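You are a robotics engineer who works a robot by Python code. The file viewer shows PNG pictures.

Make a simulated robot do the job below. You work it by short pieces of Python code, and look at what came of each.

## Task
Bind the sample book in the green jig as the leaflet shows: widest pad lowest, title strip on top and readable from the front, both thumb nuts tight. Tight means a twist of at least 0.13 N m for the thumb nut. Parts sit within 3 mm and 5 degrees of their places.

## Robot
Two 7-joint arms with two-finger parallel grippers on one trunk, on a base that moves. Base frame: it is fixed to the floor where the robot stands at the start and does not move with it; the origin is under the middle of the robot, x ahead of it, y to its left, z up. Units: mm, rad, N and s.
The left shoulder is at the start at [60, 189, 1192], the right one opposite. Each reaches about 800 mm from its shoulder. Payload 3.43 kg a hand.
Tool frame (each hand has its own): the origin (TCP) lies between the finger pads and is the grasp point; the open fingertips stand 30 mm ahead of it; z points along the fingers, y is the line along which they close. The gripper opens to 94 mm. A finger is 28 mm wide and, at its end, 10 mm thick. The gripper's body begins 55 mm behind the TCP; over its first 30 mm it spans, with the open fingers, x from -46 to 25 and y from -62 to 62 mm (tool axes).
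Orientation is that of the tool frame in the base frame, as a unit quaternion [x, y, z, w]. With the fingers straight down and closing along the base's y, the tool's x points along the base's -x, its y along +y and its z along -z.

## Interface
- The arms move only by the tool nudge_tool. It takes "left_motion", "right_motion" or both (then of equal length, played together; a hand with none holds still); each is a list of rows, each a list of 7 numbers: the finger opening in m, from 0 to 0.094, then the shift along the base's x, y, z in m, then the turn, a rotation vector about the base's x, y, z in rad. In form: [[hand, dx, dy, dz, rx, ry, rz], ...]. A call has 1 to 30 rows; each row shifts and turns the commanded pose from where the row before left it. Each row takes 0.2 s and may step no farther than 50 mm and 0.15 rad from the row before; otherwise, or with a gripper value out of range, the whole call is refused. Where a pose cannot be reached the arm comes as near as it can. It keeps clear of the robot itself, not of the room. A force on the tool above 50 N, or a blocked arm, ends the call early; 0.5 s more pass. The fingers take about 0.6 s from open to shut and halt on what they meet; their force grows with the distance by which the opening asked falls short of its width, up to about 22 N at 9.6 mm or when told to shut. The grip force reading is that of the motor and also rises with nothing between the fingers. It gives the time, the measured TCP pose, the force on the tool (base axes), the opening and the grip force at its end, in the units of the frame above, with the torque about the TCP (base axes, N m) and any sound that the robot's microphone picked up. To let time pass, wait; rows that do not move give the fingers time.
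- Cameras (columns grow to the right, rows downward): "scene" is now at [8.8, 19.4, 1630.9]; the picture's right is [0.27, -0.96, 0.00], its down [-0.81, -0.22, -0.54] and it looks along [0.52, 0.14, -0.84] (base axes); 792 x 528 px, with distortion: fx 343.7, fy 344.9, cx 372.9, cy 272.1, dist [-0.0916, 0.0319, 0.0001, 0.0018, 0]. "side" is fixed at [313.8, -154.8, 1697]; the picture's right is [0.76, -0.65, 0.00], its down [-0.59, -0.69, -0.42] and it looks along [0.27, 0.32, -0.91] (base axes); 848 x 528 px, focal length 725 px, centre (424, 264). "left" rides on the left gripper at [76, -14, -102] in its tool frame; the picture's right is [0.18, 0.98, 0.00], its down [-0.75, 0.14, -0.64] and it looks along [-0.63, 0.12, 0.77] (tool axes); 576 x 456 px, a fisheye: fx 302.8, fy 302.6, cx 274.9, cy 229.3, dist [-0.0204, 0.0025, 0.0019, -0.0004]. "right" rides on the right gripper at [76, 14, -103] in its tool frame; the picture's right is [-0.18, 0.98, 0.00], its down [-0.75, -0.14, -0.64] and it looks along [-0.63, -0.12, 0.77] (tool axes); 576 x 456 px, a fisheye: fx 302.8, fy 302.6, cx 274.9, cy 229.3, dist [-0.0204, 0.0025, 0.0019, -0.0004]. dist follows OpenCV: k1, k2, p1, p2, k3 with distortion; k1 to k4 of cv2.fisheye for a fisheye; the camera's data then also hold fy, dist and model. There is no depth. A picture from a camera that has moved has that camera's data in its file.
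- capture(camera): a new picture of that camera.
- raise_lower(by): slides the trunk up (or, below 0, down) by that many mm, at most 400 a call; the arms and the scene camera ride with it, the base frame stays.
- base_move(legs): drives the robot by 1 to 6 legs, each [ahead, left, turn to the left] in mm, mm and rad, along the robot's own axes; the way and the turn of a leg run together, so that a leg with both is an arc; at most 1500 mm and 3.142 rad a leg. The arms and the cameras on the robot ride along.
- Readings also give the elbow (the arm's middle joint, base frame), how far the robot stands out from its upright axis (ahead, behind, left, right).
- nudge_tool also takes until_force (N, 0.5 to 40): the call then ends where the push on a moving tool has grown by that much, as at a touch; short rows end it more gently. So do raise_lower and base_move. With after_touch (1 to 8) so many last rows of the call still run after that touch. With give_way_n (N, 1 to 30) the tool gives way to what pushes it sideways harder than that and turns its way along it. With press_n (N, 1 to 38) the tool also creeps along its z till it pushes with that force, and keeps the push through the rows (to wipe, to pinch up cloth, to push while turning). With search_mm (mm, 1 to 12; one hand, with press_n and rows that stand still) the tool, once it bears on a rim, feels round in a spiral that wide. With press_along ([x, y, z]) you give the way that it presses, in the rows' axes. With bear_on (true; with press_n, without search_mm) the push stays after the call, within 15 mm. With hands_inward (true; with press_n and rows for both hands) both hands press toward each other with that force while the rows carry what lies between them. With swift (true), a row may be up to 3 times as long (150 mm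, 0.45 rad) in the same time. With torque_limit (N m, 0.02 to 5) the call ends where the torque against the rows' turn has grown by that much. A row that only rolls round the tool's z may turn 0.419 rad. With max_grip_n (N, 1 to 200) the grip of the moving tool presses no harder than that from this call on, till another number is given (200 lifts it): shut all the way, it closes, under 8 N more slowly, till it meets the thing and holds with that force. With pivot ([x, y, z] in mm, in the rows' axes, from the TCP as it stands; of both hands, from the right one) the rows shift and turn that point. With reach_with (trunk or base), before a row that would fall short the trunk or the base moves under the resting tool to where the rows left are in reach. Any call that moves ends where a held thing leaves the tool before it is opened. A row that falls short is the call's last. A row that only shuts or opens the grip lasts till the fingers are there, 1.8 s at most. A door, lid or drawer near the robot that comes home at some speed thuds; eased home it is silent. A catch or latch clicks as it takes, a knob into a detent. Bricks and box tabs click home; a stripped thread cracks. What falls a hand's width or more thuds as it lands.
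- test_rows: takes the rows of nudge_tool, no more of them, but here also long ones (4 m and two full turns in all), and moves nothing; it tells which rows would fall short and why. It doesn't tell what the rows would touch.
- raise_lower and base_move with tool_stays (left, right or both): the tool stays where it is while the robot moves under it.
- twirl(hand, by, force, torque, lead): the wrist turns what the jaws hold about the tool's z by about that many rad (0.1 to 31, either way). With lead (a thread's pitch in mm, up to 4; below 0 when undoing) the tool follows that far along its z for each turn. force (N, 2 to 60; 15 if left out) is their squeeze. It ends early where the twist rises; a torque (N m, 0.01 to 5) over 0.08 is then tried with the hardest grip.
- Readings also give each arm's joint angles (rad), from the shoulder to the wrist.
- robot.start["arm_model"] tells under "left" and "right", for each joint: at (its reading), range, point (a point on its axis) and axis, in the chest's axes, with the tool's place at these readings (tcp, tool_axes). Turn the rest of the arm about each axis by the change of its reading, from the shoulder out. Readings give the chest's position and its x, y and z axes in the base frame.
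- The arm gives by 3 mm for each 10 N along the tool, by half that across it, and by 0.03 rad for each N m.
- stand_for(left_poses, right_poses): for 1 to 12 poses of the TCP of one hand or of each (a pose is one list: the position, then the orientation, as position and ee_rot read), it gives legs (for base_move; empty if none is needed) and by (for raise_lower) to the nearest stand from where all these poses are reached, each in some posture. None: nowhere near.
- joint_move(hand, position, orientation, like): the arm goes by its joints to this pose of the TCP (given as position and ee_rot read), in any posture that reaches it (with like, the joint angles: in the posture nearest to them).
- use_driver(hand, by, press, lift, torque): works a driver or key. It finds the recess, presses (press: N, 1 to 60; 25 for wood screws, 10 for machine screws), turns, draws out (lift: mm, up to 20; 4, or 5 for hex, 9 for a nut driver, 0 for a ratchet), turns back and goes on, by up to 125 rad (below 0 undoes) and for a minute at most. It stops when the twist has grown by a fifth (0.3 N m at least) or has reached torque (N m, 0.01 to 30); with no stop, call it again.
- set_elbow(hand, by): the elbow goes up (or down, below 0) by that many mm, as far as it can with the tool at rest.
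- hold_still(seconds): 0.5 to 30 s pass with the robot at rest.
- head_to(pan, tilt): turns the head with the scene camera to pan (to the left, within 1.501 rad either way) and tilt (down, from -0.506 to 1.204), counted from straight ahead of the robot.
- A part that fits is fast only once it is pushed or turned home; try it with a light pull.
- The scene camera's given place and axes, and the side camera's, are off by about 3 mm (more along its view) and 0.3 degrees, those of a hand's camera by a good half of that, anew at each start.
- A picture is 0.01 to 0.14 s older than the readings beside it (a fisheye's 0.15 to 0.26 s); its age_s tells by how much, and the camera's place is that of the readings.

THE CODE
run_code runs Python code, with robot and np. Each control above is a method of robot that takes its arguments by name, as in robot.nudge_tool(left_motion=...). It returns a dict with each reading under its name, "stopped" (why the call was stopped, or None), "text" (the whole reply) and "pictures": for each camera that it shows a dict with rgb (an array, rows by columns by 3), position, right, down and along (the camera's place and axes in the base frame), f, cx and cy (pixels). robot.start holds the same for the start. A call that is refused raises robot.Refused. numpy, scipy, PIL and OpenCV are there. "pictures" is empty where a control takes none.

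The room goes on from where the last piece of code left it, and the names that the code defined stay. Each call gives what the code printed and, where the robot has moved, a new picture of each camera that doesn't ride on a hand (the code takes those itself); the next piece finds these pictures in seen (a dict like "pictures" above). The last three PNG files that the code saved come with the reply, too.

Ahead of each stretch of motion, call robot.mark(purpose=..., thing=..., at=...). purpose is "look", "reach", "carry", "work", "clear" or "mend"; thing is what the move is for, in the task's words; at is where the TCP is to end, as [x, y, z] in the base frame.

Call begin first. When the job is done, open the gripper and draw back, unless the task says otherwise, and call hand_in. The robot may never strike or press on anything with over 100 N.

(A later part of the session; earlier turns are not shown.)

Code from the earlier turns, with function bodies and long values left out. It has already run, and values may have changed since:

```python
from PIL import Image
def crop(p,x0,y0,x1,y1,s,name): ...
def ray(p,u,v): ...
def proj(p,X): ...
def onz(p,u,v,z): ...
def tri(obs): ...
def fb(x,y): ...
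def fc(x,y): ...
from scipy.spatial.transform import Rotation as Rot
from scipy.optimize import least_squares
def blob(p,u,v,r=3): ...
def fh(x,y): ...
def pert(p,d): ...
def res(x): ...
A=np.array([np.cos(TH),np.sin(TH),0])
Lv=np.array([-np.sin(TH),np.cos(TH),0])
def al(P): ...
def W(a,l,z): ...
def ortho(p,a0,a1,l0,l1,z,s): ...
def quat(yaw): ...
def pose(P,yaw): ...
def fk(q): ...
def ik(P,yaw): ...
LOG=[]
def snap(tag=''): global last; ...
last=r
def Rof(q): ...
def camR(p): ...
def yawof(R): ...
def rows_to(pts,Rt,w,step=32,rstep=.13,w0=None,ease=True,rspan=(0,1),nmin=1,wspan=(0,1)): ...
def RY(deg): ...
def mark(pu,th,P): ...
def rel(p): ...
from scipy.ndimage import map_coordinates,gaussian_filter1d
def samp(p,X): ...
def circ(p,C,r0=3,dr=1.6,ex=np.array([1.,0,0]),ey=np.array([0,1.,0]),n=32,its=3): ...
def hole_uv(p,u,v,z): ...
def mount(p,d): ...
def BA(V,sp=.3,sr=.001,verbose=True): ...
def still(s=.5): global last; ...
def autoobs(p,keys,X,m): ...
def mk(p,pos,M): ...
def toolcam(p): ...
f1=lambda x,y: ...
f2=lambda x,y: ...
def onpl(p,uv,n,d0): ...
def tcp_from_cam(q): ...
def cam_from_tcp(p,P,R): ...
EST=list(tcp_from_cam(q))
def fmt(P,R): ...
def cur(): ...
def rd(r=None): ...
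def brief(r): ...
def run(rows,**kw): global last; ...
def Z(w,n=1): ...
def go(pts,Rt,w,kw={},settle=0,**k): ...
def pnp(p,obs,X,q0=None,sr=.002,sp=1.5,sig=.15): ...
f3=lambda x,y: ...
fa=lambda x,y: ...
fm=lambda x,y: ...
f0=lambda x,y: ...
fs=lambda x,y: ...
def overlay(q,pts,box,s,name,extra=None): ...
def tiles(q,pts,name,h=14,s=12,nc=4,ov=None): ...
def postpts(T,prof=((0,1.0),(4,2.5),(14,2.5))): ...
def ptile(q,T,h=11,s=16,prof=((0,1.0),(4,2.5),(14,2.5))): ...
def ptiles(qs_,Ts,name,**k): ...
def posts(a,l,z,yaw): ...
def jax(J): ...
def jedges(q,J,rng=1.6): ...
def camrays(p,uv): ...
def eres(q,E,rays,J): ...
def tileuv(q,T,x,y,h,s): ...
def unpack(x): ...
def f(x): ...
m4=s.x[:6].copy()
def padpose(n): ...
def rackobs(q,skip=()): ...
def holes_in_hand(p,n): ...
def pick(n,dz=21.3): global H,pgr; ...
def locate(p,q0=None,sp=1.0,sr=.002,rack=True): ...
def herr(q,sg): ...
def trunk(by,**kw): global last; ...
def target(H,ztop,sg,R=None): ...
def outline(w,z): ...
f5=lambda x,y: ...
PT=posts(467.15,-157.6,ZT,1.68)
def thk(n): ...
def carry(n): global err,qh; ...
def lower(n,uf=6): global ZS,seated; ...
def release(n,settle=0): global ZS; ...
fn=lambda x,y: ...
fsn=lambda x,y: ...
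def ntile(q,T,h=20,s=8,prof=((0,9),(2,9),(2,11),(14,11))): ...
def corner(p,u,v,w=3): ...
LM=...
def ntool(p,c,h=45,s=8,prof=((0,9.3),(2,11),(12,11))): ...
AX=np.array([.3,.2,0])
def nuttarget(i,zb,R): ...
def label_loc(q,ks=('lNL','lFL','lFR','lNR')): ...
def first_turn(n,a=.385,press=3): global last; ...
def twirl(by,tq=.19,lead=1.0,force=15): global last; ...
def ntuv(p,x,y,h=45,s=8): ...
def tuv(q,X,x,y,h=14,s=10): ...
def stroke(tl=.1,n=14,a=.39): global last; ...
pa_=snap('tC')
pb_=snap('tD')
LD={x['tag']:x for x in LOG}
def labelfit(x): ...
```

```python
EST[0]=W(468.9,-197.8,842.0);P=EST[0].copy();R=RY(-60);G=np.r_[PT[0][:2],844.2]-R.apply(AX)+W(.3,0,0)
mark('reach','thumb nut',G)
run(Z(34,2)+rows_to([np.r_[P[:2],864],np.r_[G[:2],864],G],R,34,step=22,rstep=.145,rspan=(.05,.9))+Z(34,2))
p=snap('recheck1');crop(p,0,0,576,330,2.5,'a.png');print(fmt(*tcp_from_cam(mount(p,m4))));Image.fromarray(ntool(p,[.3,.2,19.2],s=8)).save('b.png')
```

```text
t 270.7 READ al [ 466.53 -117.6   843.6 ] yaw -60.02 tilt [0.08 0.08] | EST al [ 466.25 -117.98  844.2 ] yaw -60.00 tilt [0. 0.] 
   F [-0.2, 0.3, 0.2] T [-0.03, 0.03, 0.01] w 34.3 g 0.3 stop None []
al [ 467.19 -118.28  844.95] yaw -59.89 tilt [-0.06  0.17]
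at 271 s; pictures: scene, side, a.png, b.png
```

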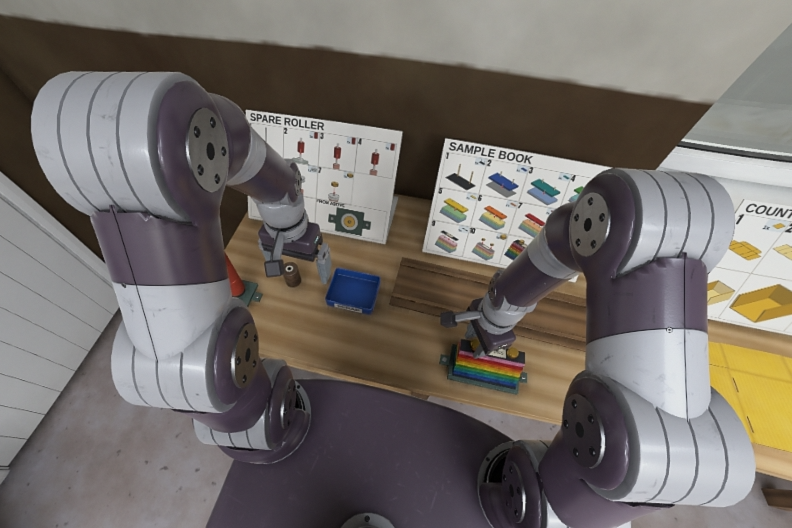

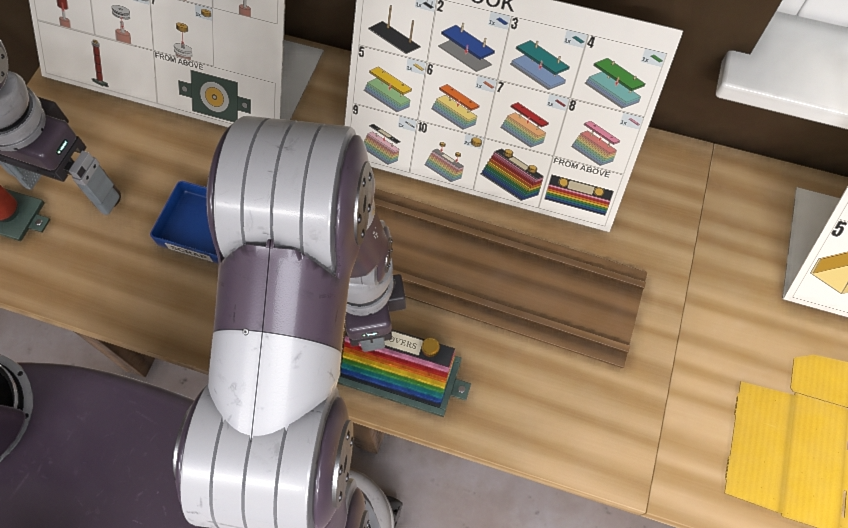

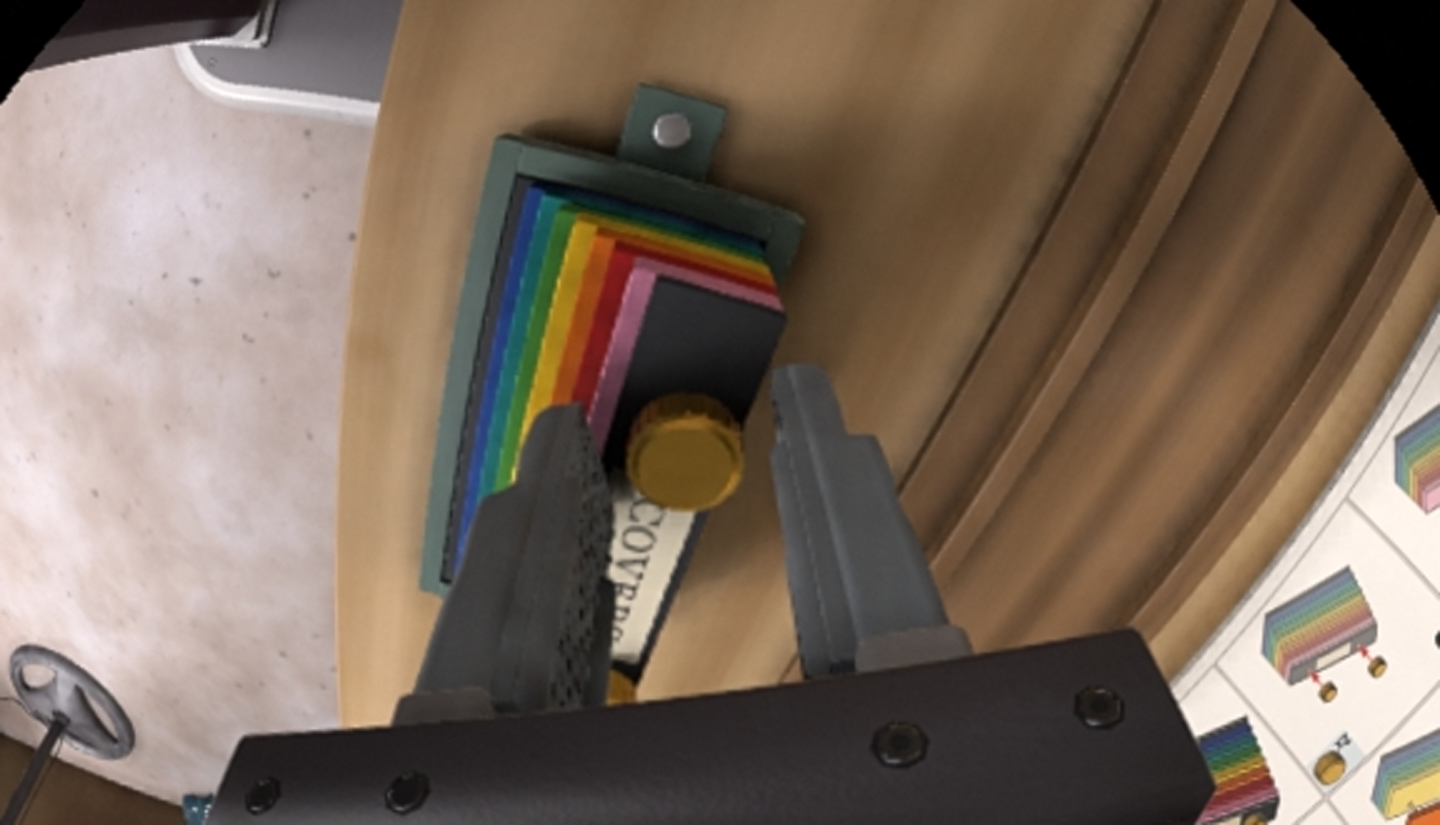

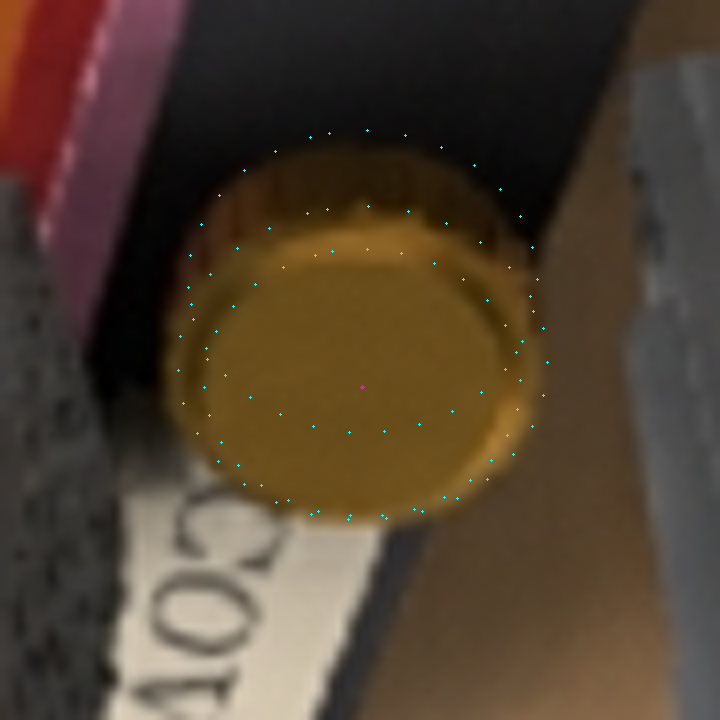

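```python
mark('work','thumb nut',G)
c=EST[1].apply([-.4,-.4,0])/1000
run([[0.,float(c[0]),float(c[1]),0,0,0,0]]+Z(0,3))
run([[0.,0,0,0,0,0,-.05]]*14,torque_limit=.18);print(last['right_joint angles'])
```

```text
t 271.9 READ al [ 466.26 -117.68  843.3 ] yaw -60.13 tilt [0.08 0.24] | EST al [ 466.11 -118.52  844.2 ] yaw -60.00 tilt [0. 0.] 
   F [-0.3, -0.5, 0.1] T [0.02, -0.04, -0.01] w 20.6 g 22.3 stop None []
t 275.0 READ al [ 465.89 -118.73  844.4 ] yaw -86.37 tilt [-0.18  0.29] | EST al [ 465.89 -118.73  844.4 ] yaw -86.37 tilt [-0.18  0.29] 
   F [-1.0, 0.5, -0.6] T [0.04, -0.04, -0.06] w 19.7 g 22.0 stop stopped in row 10 (right hand): the torque grew by the amount asked; the commanded pose is now the measured one ['stopped in row 10 (right hand): the torque grew by the amount asked; the commanded pose is now the measured one']
[-0.211, 0.267, 0.593, 2.079, 0.023, 0.204, 1.698]
at 275 s; pictures: scene, side
```

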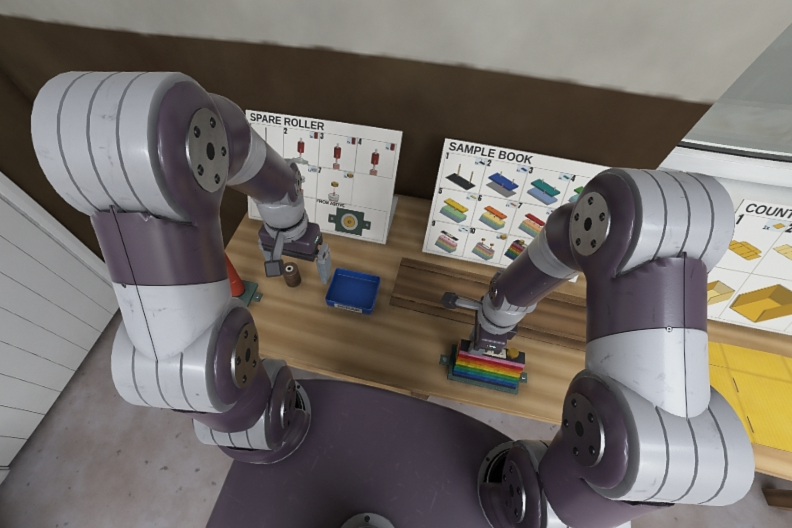

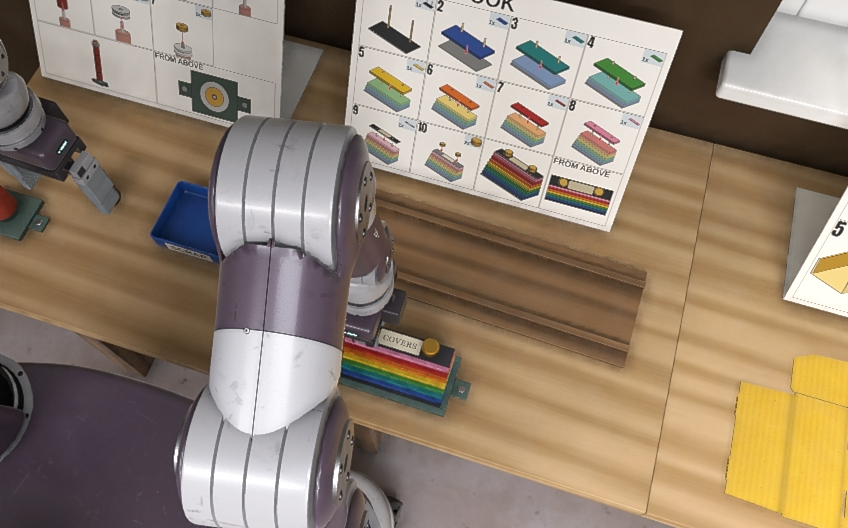

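```python
EST[0]=W(466.2,-118.4,844.2);P=EST[0].copy();R=RY(-60);G=np.r_[PT[1][:2],844.2]-R.apply(AX)+W(.3,-.1,0)
mark('reach','thumb nut',G)
run(Z(34,2)+rows_to([np.r_[P[:2],864],np.r_[G[:2],864],G],R,34,step=22,rstep=.145,rspan=(.05,.9))+Z(34,2))
p=snap('recheck2');crop(p,0,0,576,330,2.5,'a.png');print(fmt(*tcp_from_cam(mount(p,m4))));Image.fromarray(ntool(p,[.3,.2,19.2],s=8)).save('b.png')
```

```text
t 277.6 READ al [ 467.56 -198.24  844.1 ] yaw -59.88 tilt [-0.08  0.24] | EST al [ 468.6  -198.04  844.2 ] yaw -60.00 tilt [-0.  0.] 
   F [0.2, -1.0, 0.4] T [0.0, -0.03, -0.02] w 33.7 g 0.1 stop None []
al [ 467.3  -198.41  844.62] yaw -59.89 tilt [-0.17  0.15]
at 278 s; pictures: scene, side, a.png, b.png
```

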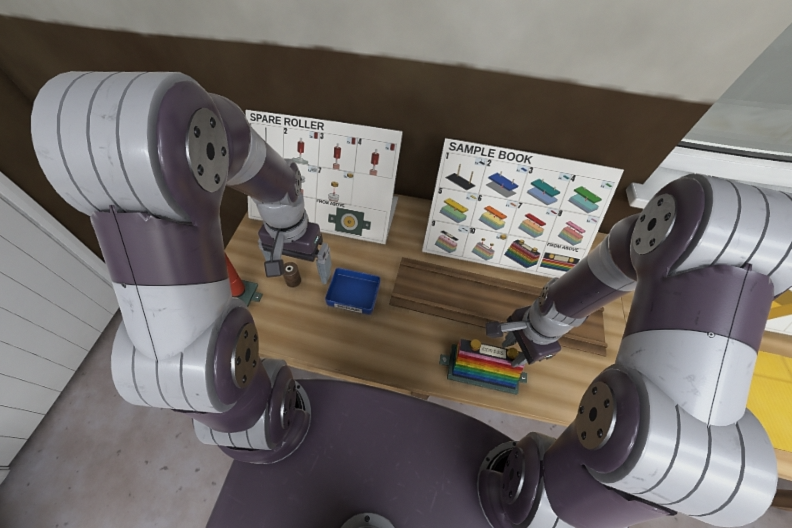

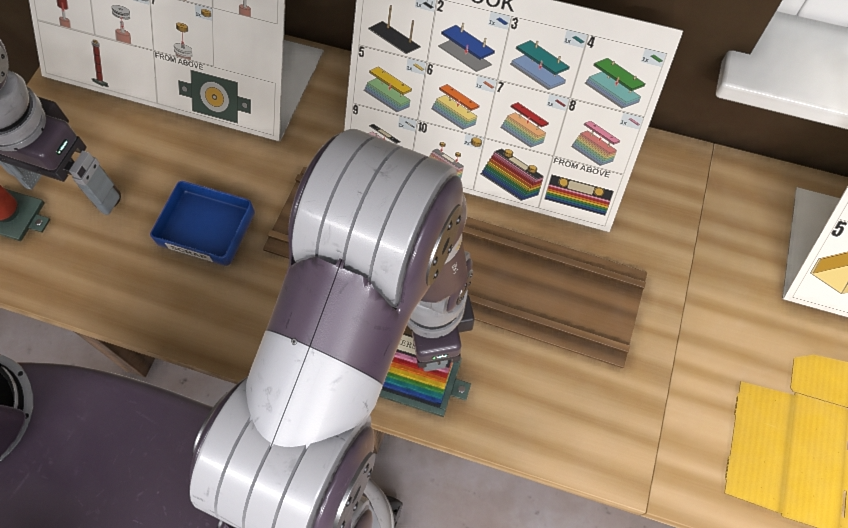

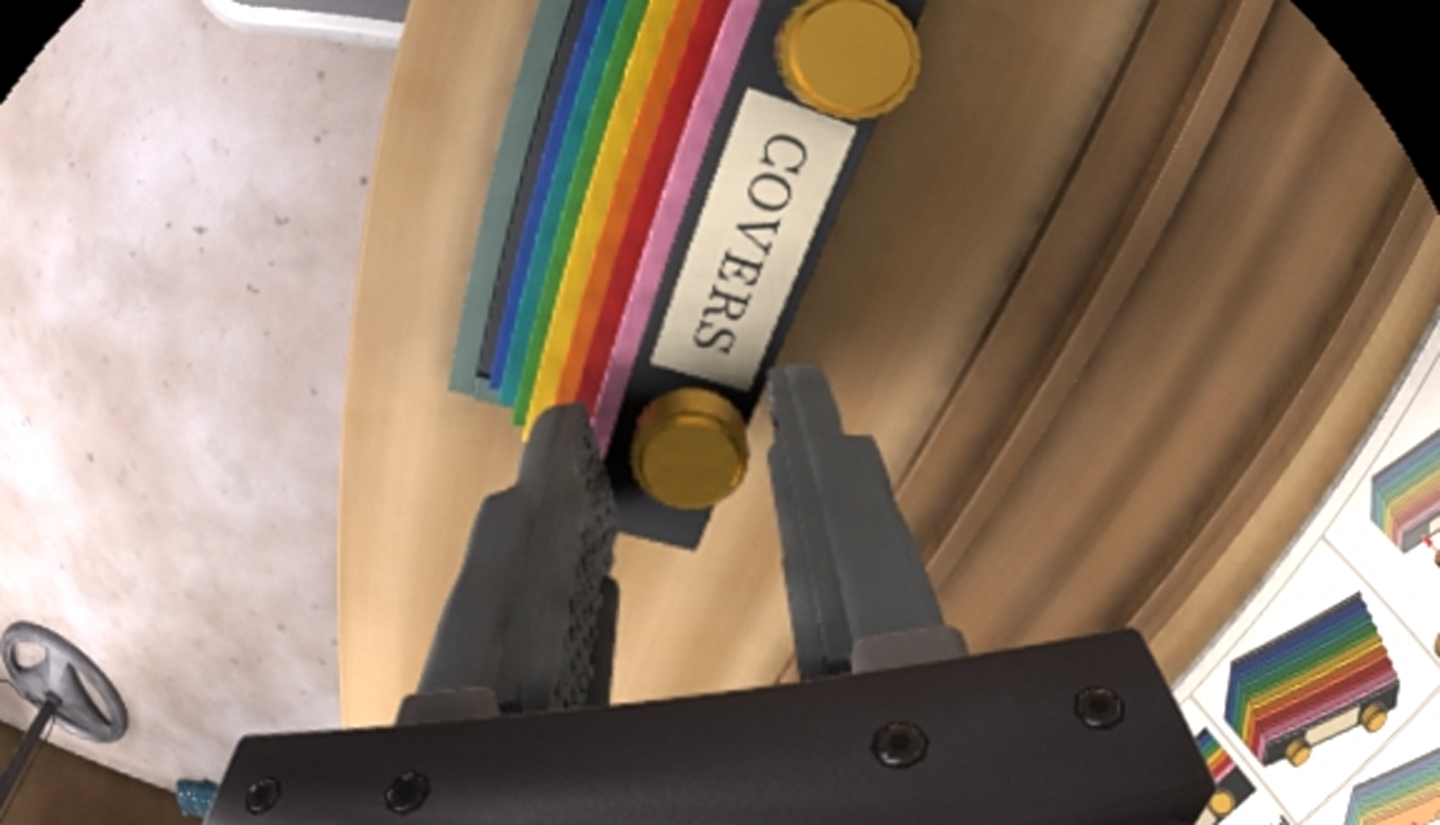

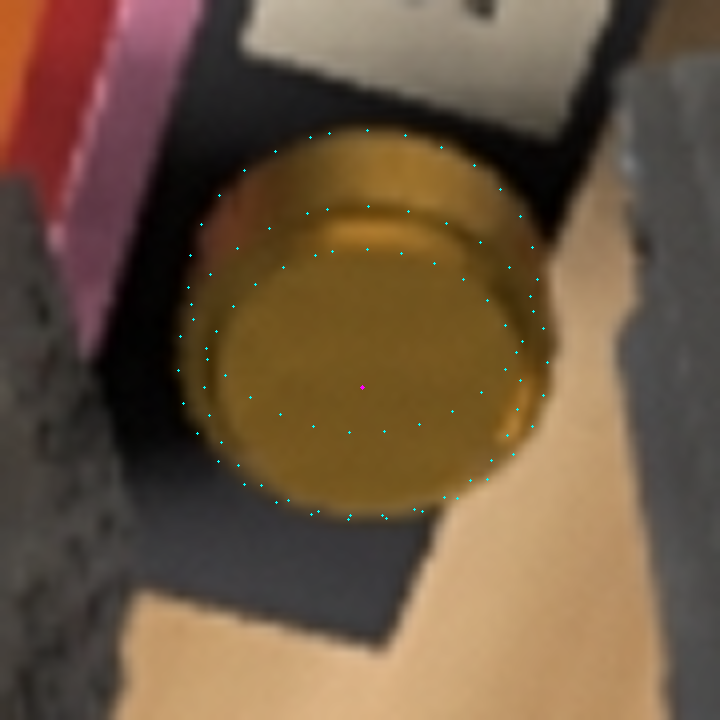

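```python
mark('work','thumb nut',G)
c=EST[1].apply([0,.4,0])/1000
run([[0.,float(c[0]),float(c[1]),0,0,0,0]]+Z(0,3))
run([[0.,0,0,0,0,0,-.05]]*16,torque_limit=.18);print(last['right_joint angles'])
```

```text
t 279.1 READ al [ 467.99 -197.68  844.4 ] yaw -59.88 tilt [-0.16  0.16] | EST al [ 468.95 -197.84  844.2 ] yaw -60.00 tilt [-0.  0.] 
   F [0.3, -0.6, -0.4] T [0.04, 0.0, 0.01] w 20.9 g 22.3 stop None []
t 280.9 READ al [ 468.57 -197.67  844.5 ] yaw -75.40 tilt [ 0.05 -0.25] | EST al [ 468.57 -197.67  844.5 ] yaw -75.40 tilt [ 0.05 -0.25] 
   F [0.3, 0.6, -0.8] T [0.08, 0.0, -0.09] w 19.7 g 22.1 stop stopped in row 7 (right hand): the torque grew by the amount asked; the commanded pose is now the measured one ['stopped in row 7 (right hand): the torque grew by the amount asked; the commanded pose is now the measured one']
[0.079, 0.257, 0.604, 2.086, -0.009, 0.192, 1.246]
at 281 s; pictures: scene, side
```

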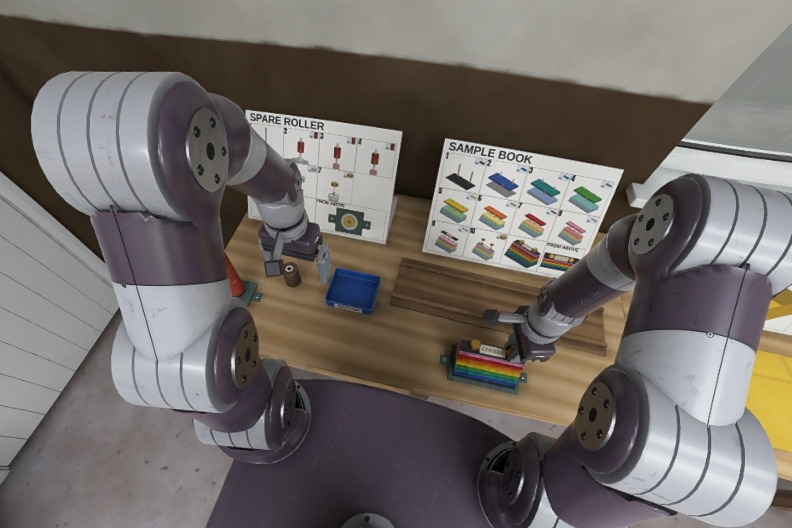

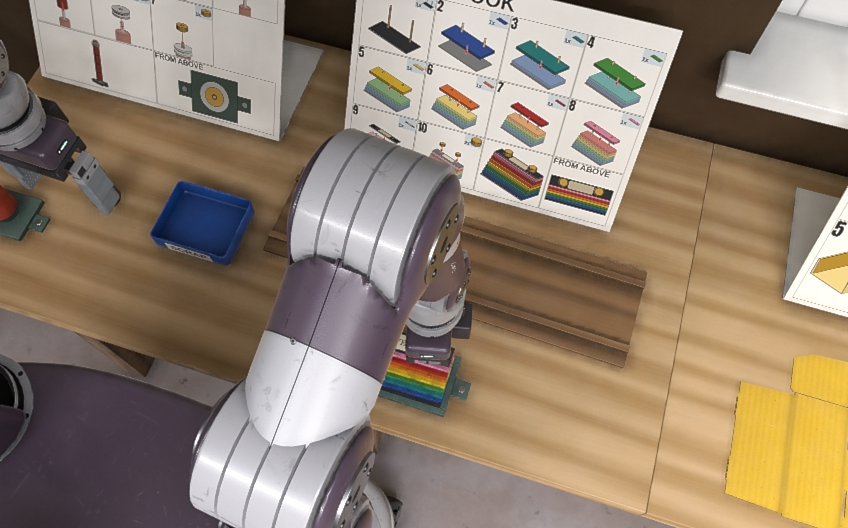

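```python
P=EST[0].copy();T=W(455,-400,965);mark('clear','sample book',T)
run(Z(45,2)+rows_to([np.r_[P[:2],915],T],None,94,step=36)+Z(94,2))
sf=robot.capture(camera='side')['pictures']['side'];cf=robot.capture(camera='scene')['pictures']['scene'];lf=robot.capture(camera='left')['pictures']['left']
crop(sf,315,300,490,430,7,'a.png');crop(cf,430,325,540,400,10,'b.png');crop(lf,0,0,576,330,2.5,'c.png')
```

```text
t 284.8 READ al [ 456.25 -400.6   964.5 ] yaw -74.93 tilt [-0.09 -0.07] | EST al [ 455. -400.  965.] yaw -75.40 tilt [ 0.05 -0.25] 
   F [0.2, 0.2, -0.2] T [0.0, 0.01, 0.01] w 93.5 g 0.1 stop None []
at 285 s; pictures: scene, side, a.png, b.png, c.png
```

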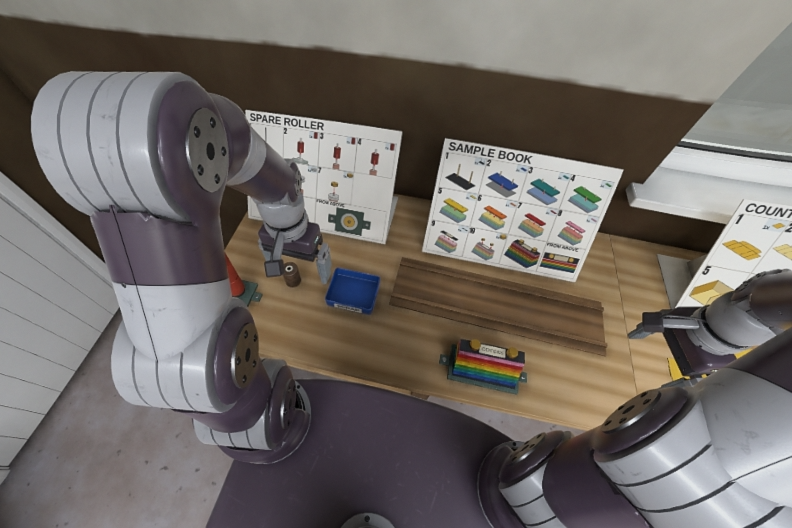

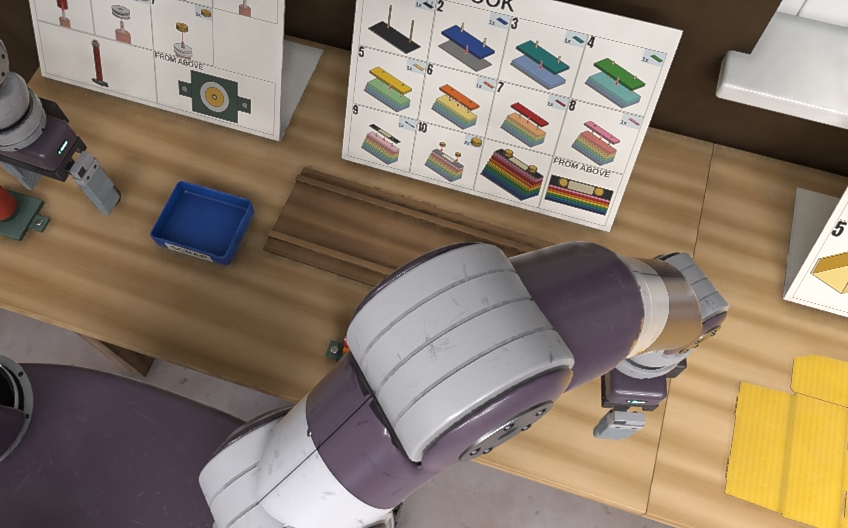

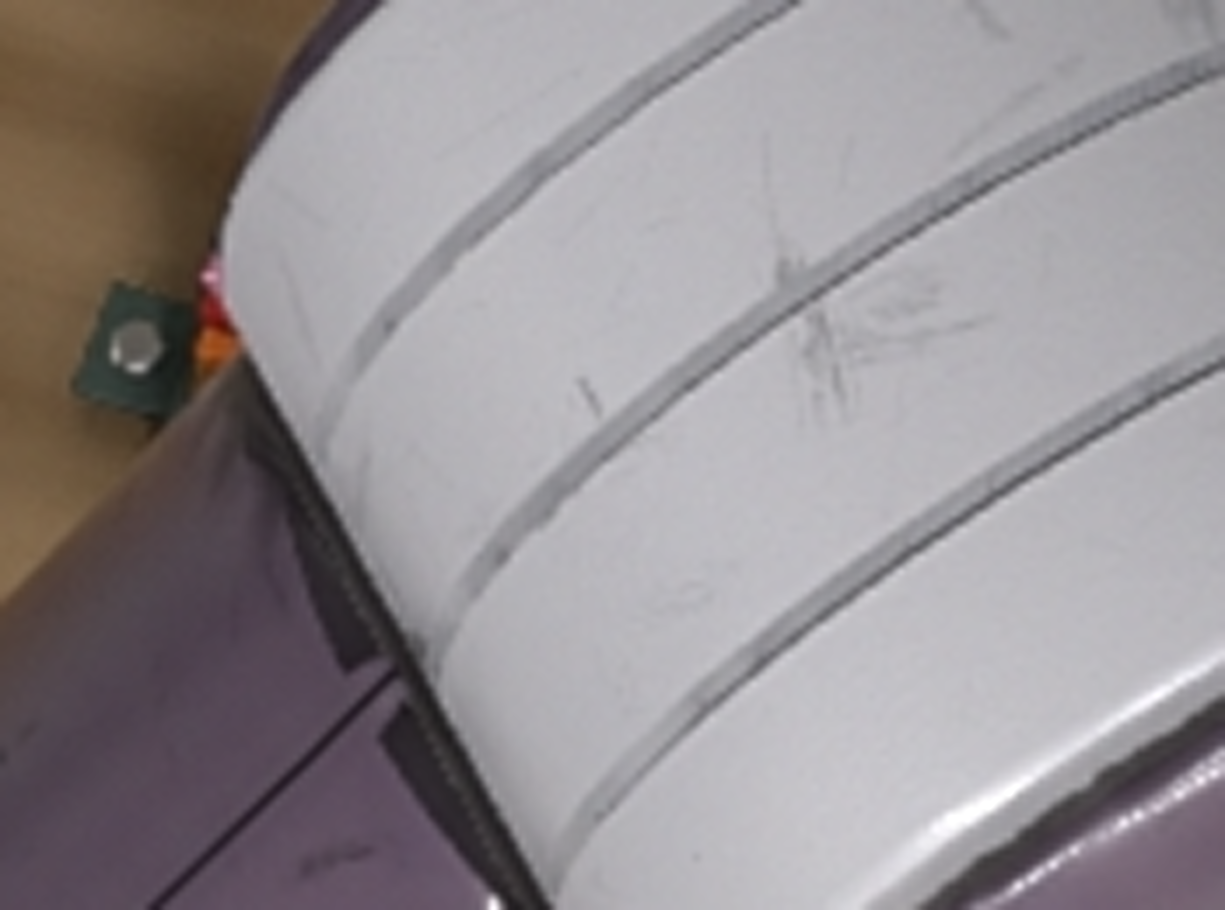

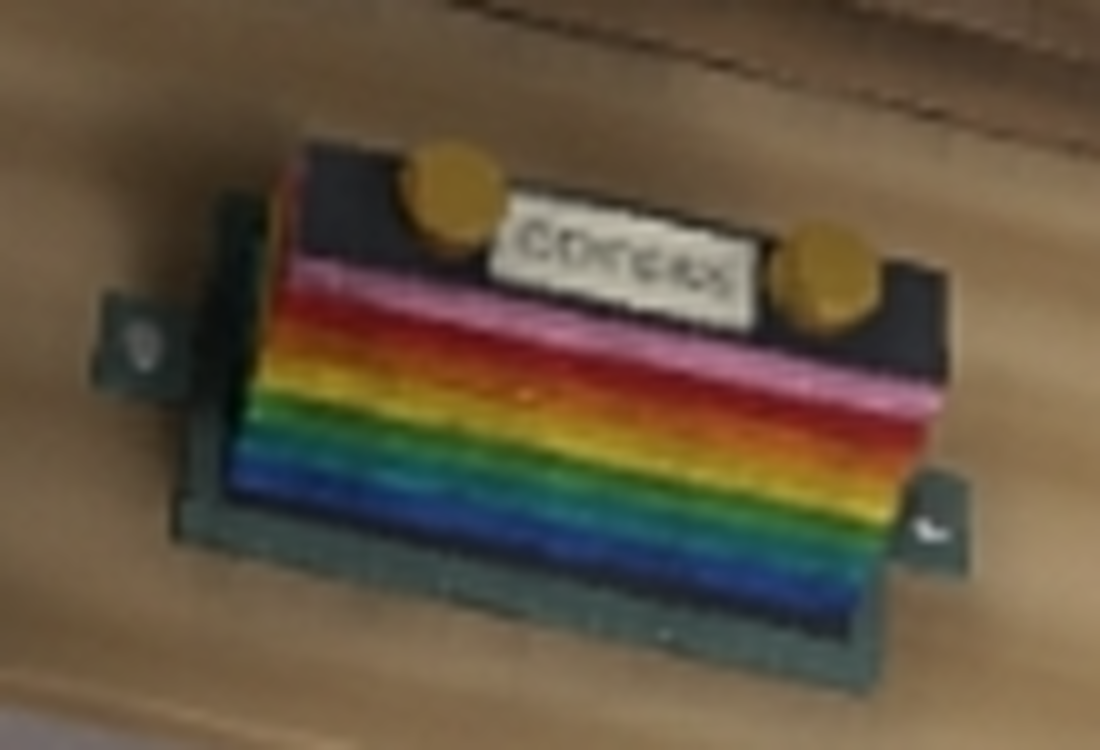

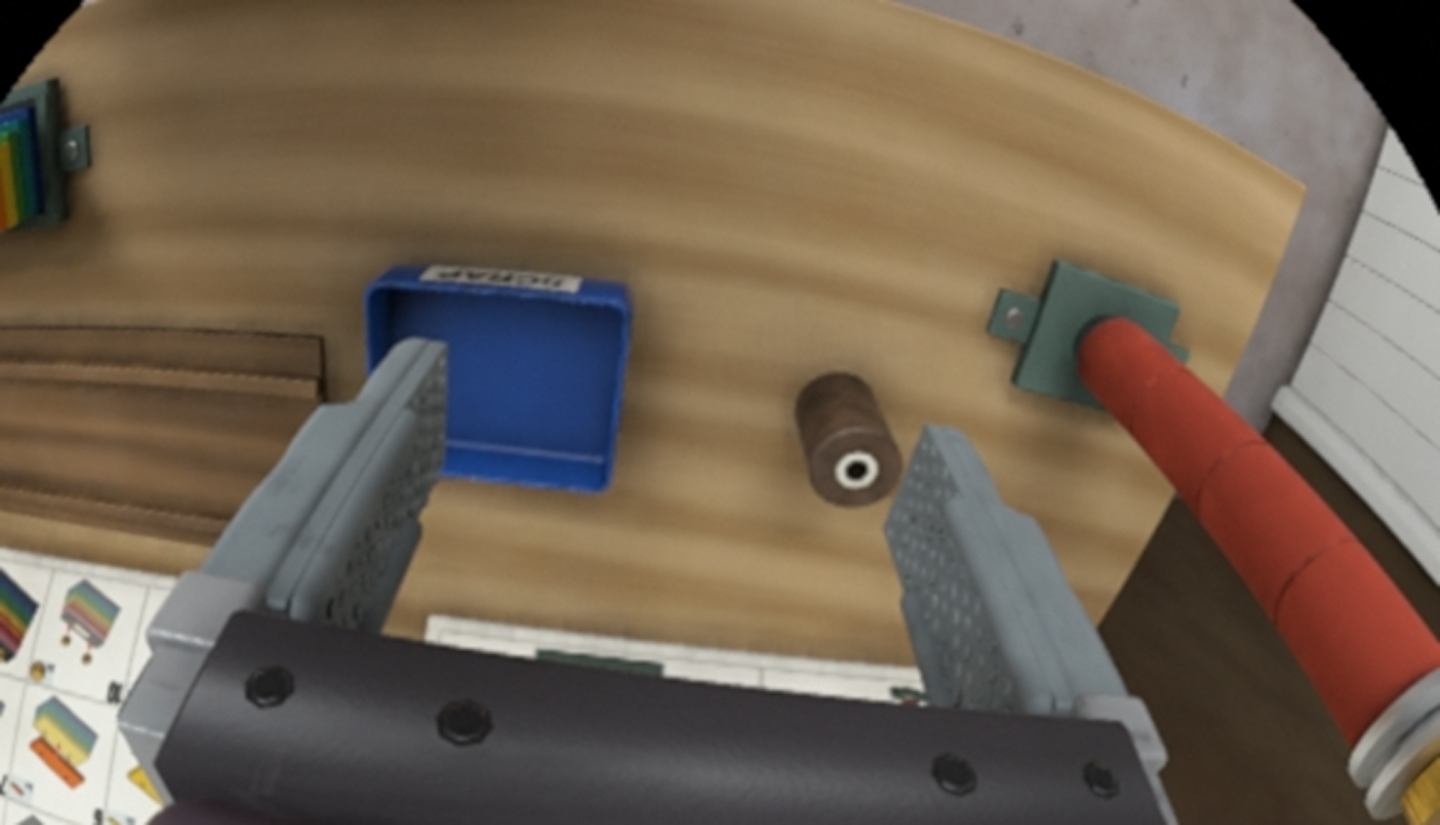

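Request:
hand_in()

```text
Handed in.
```

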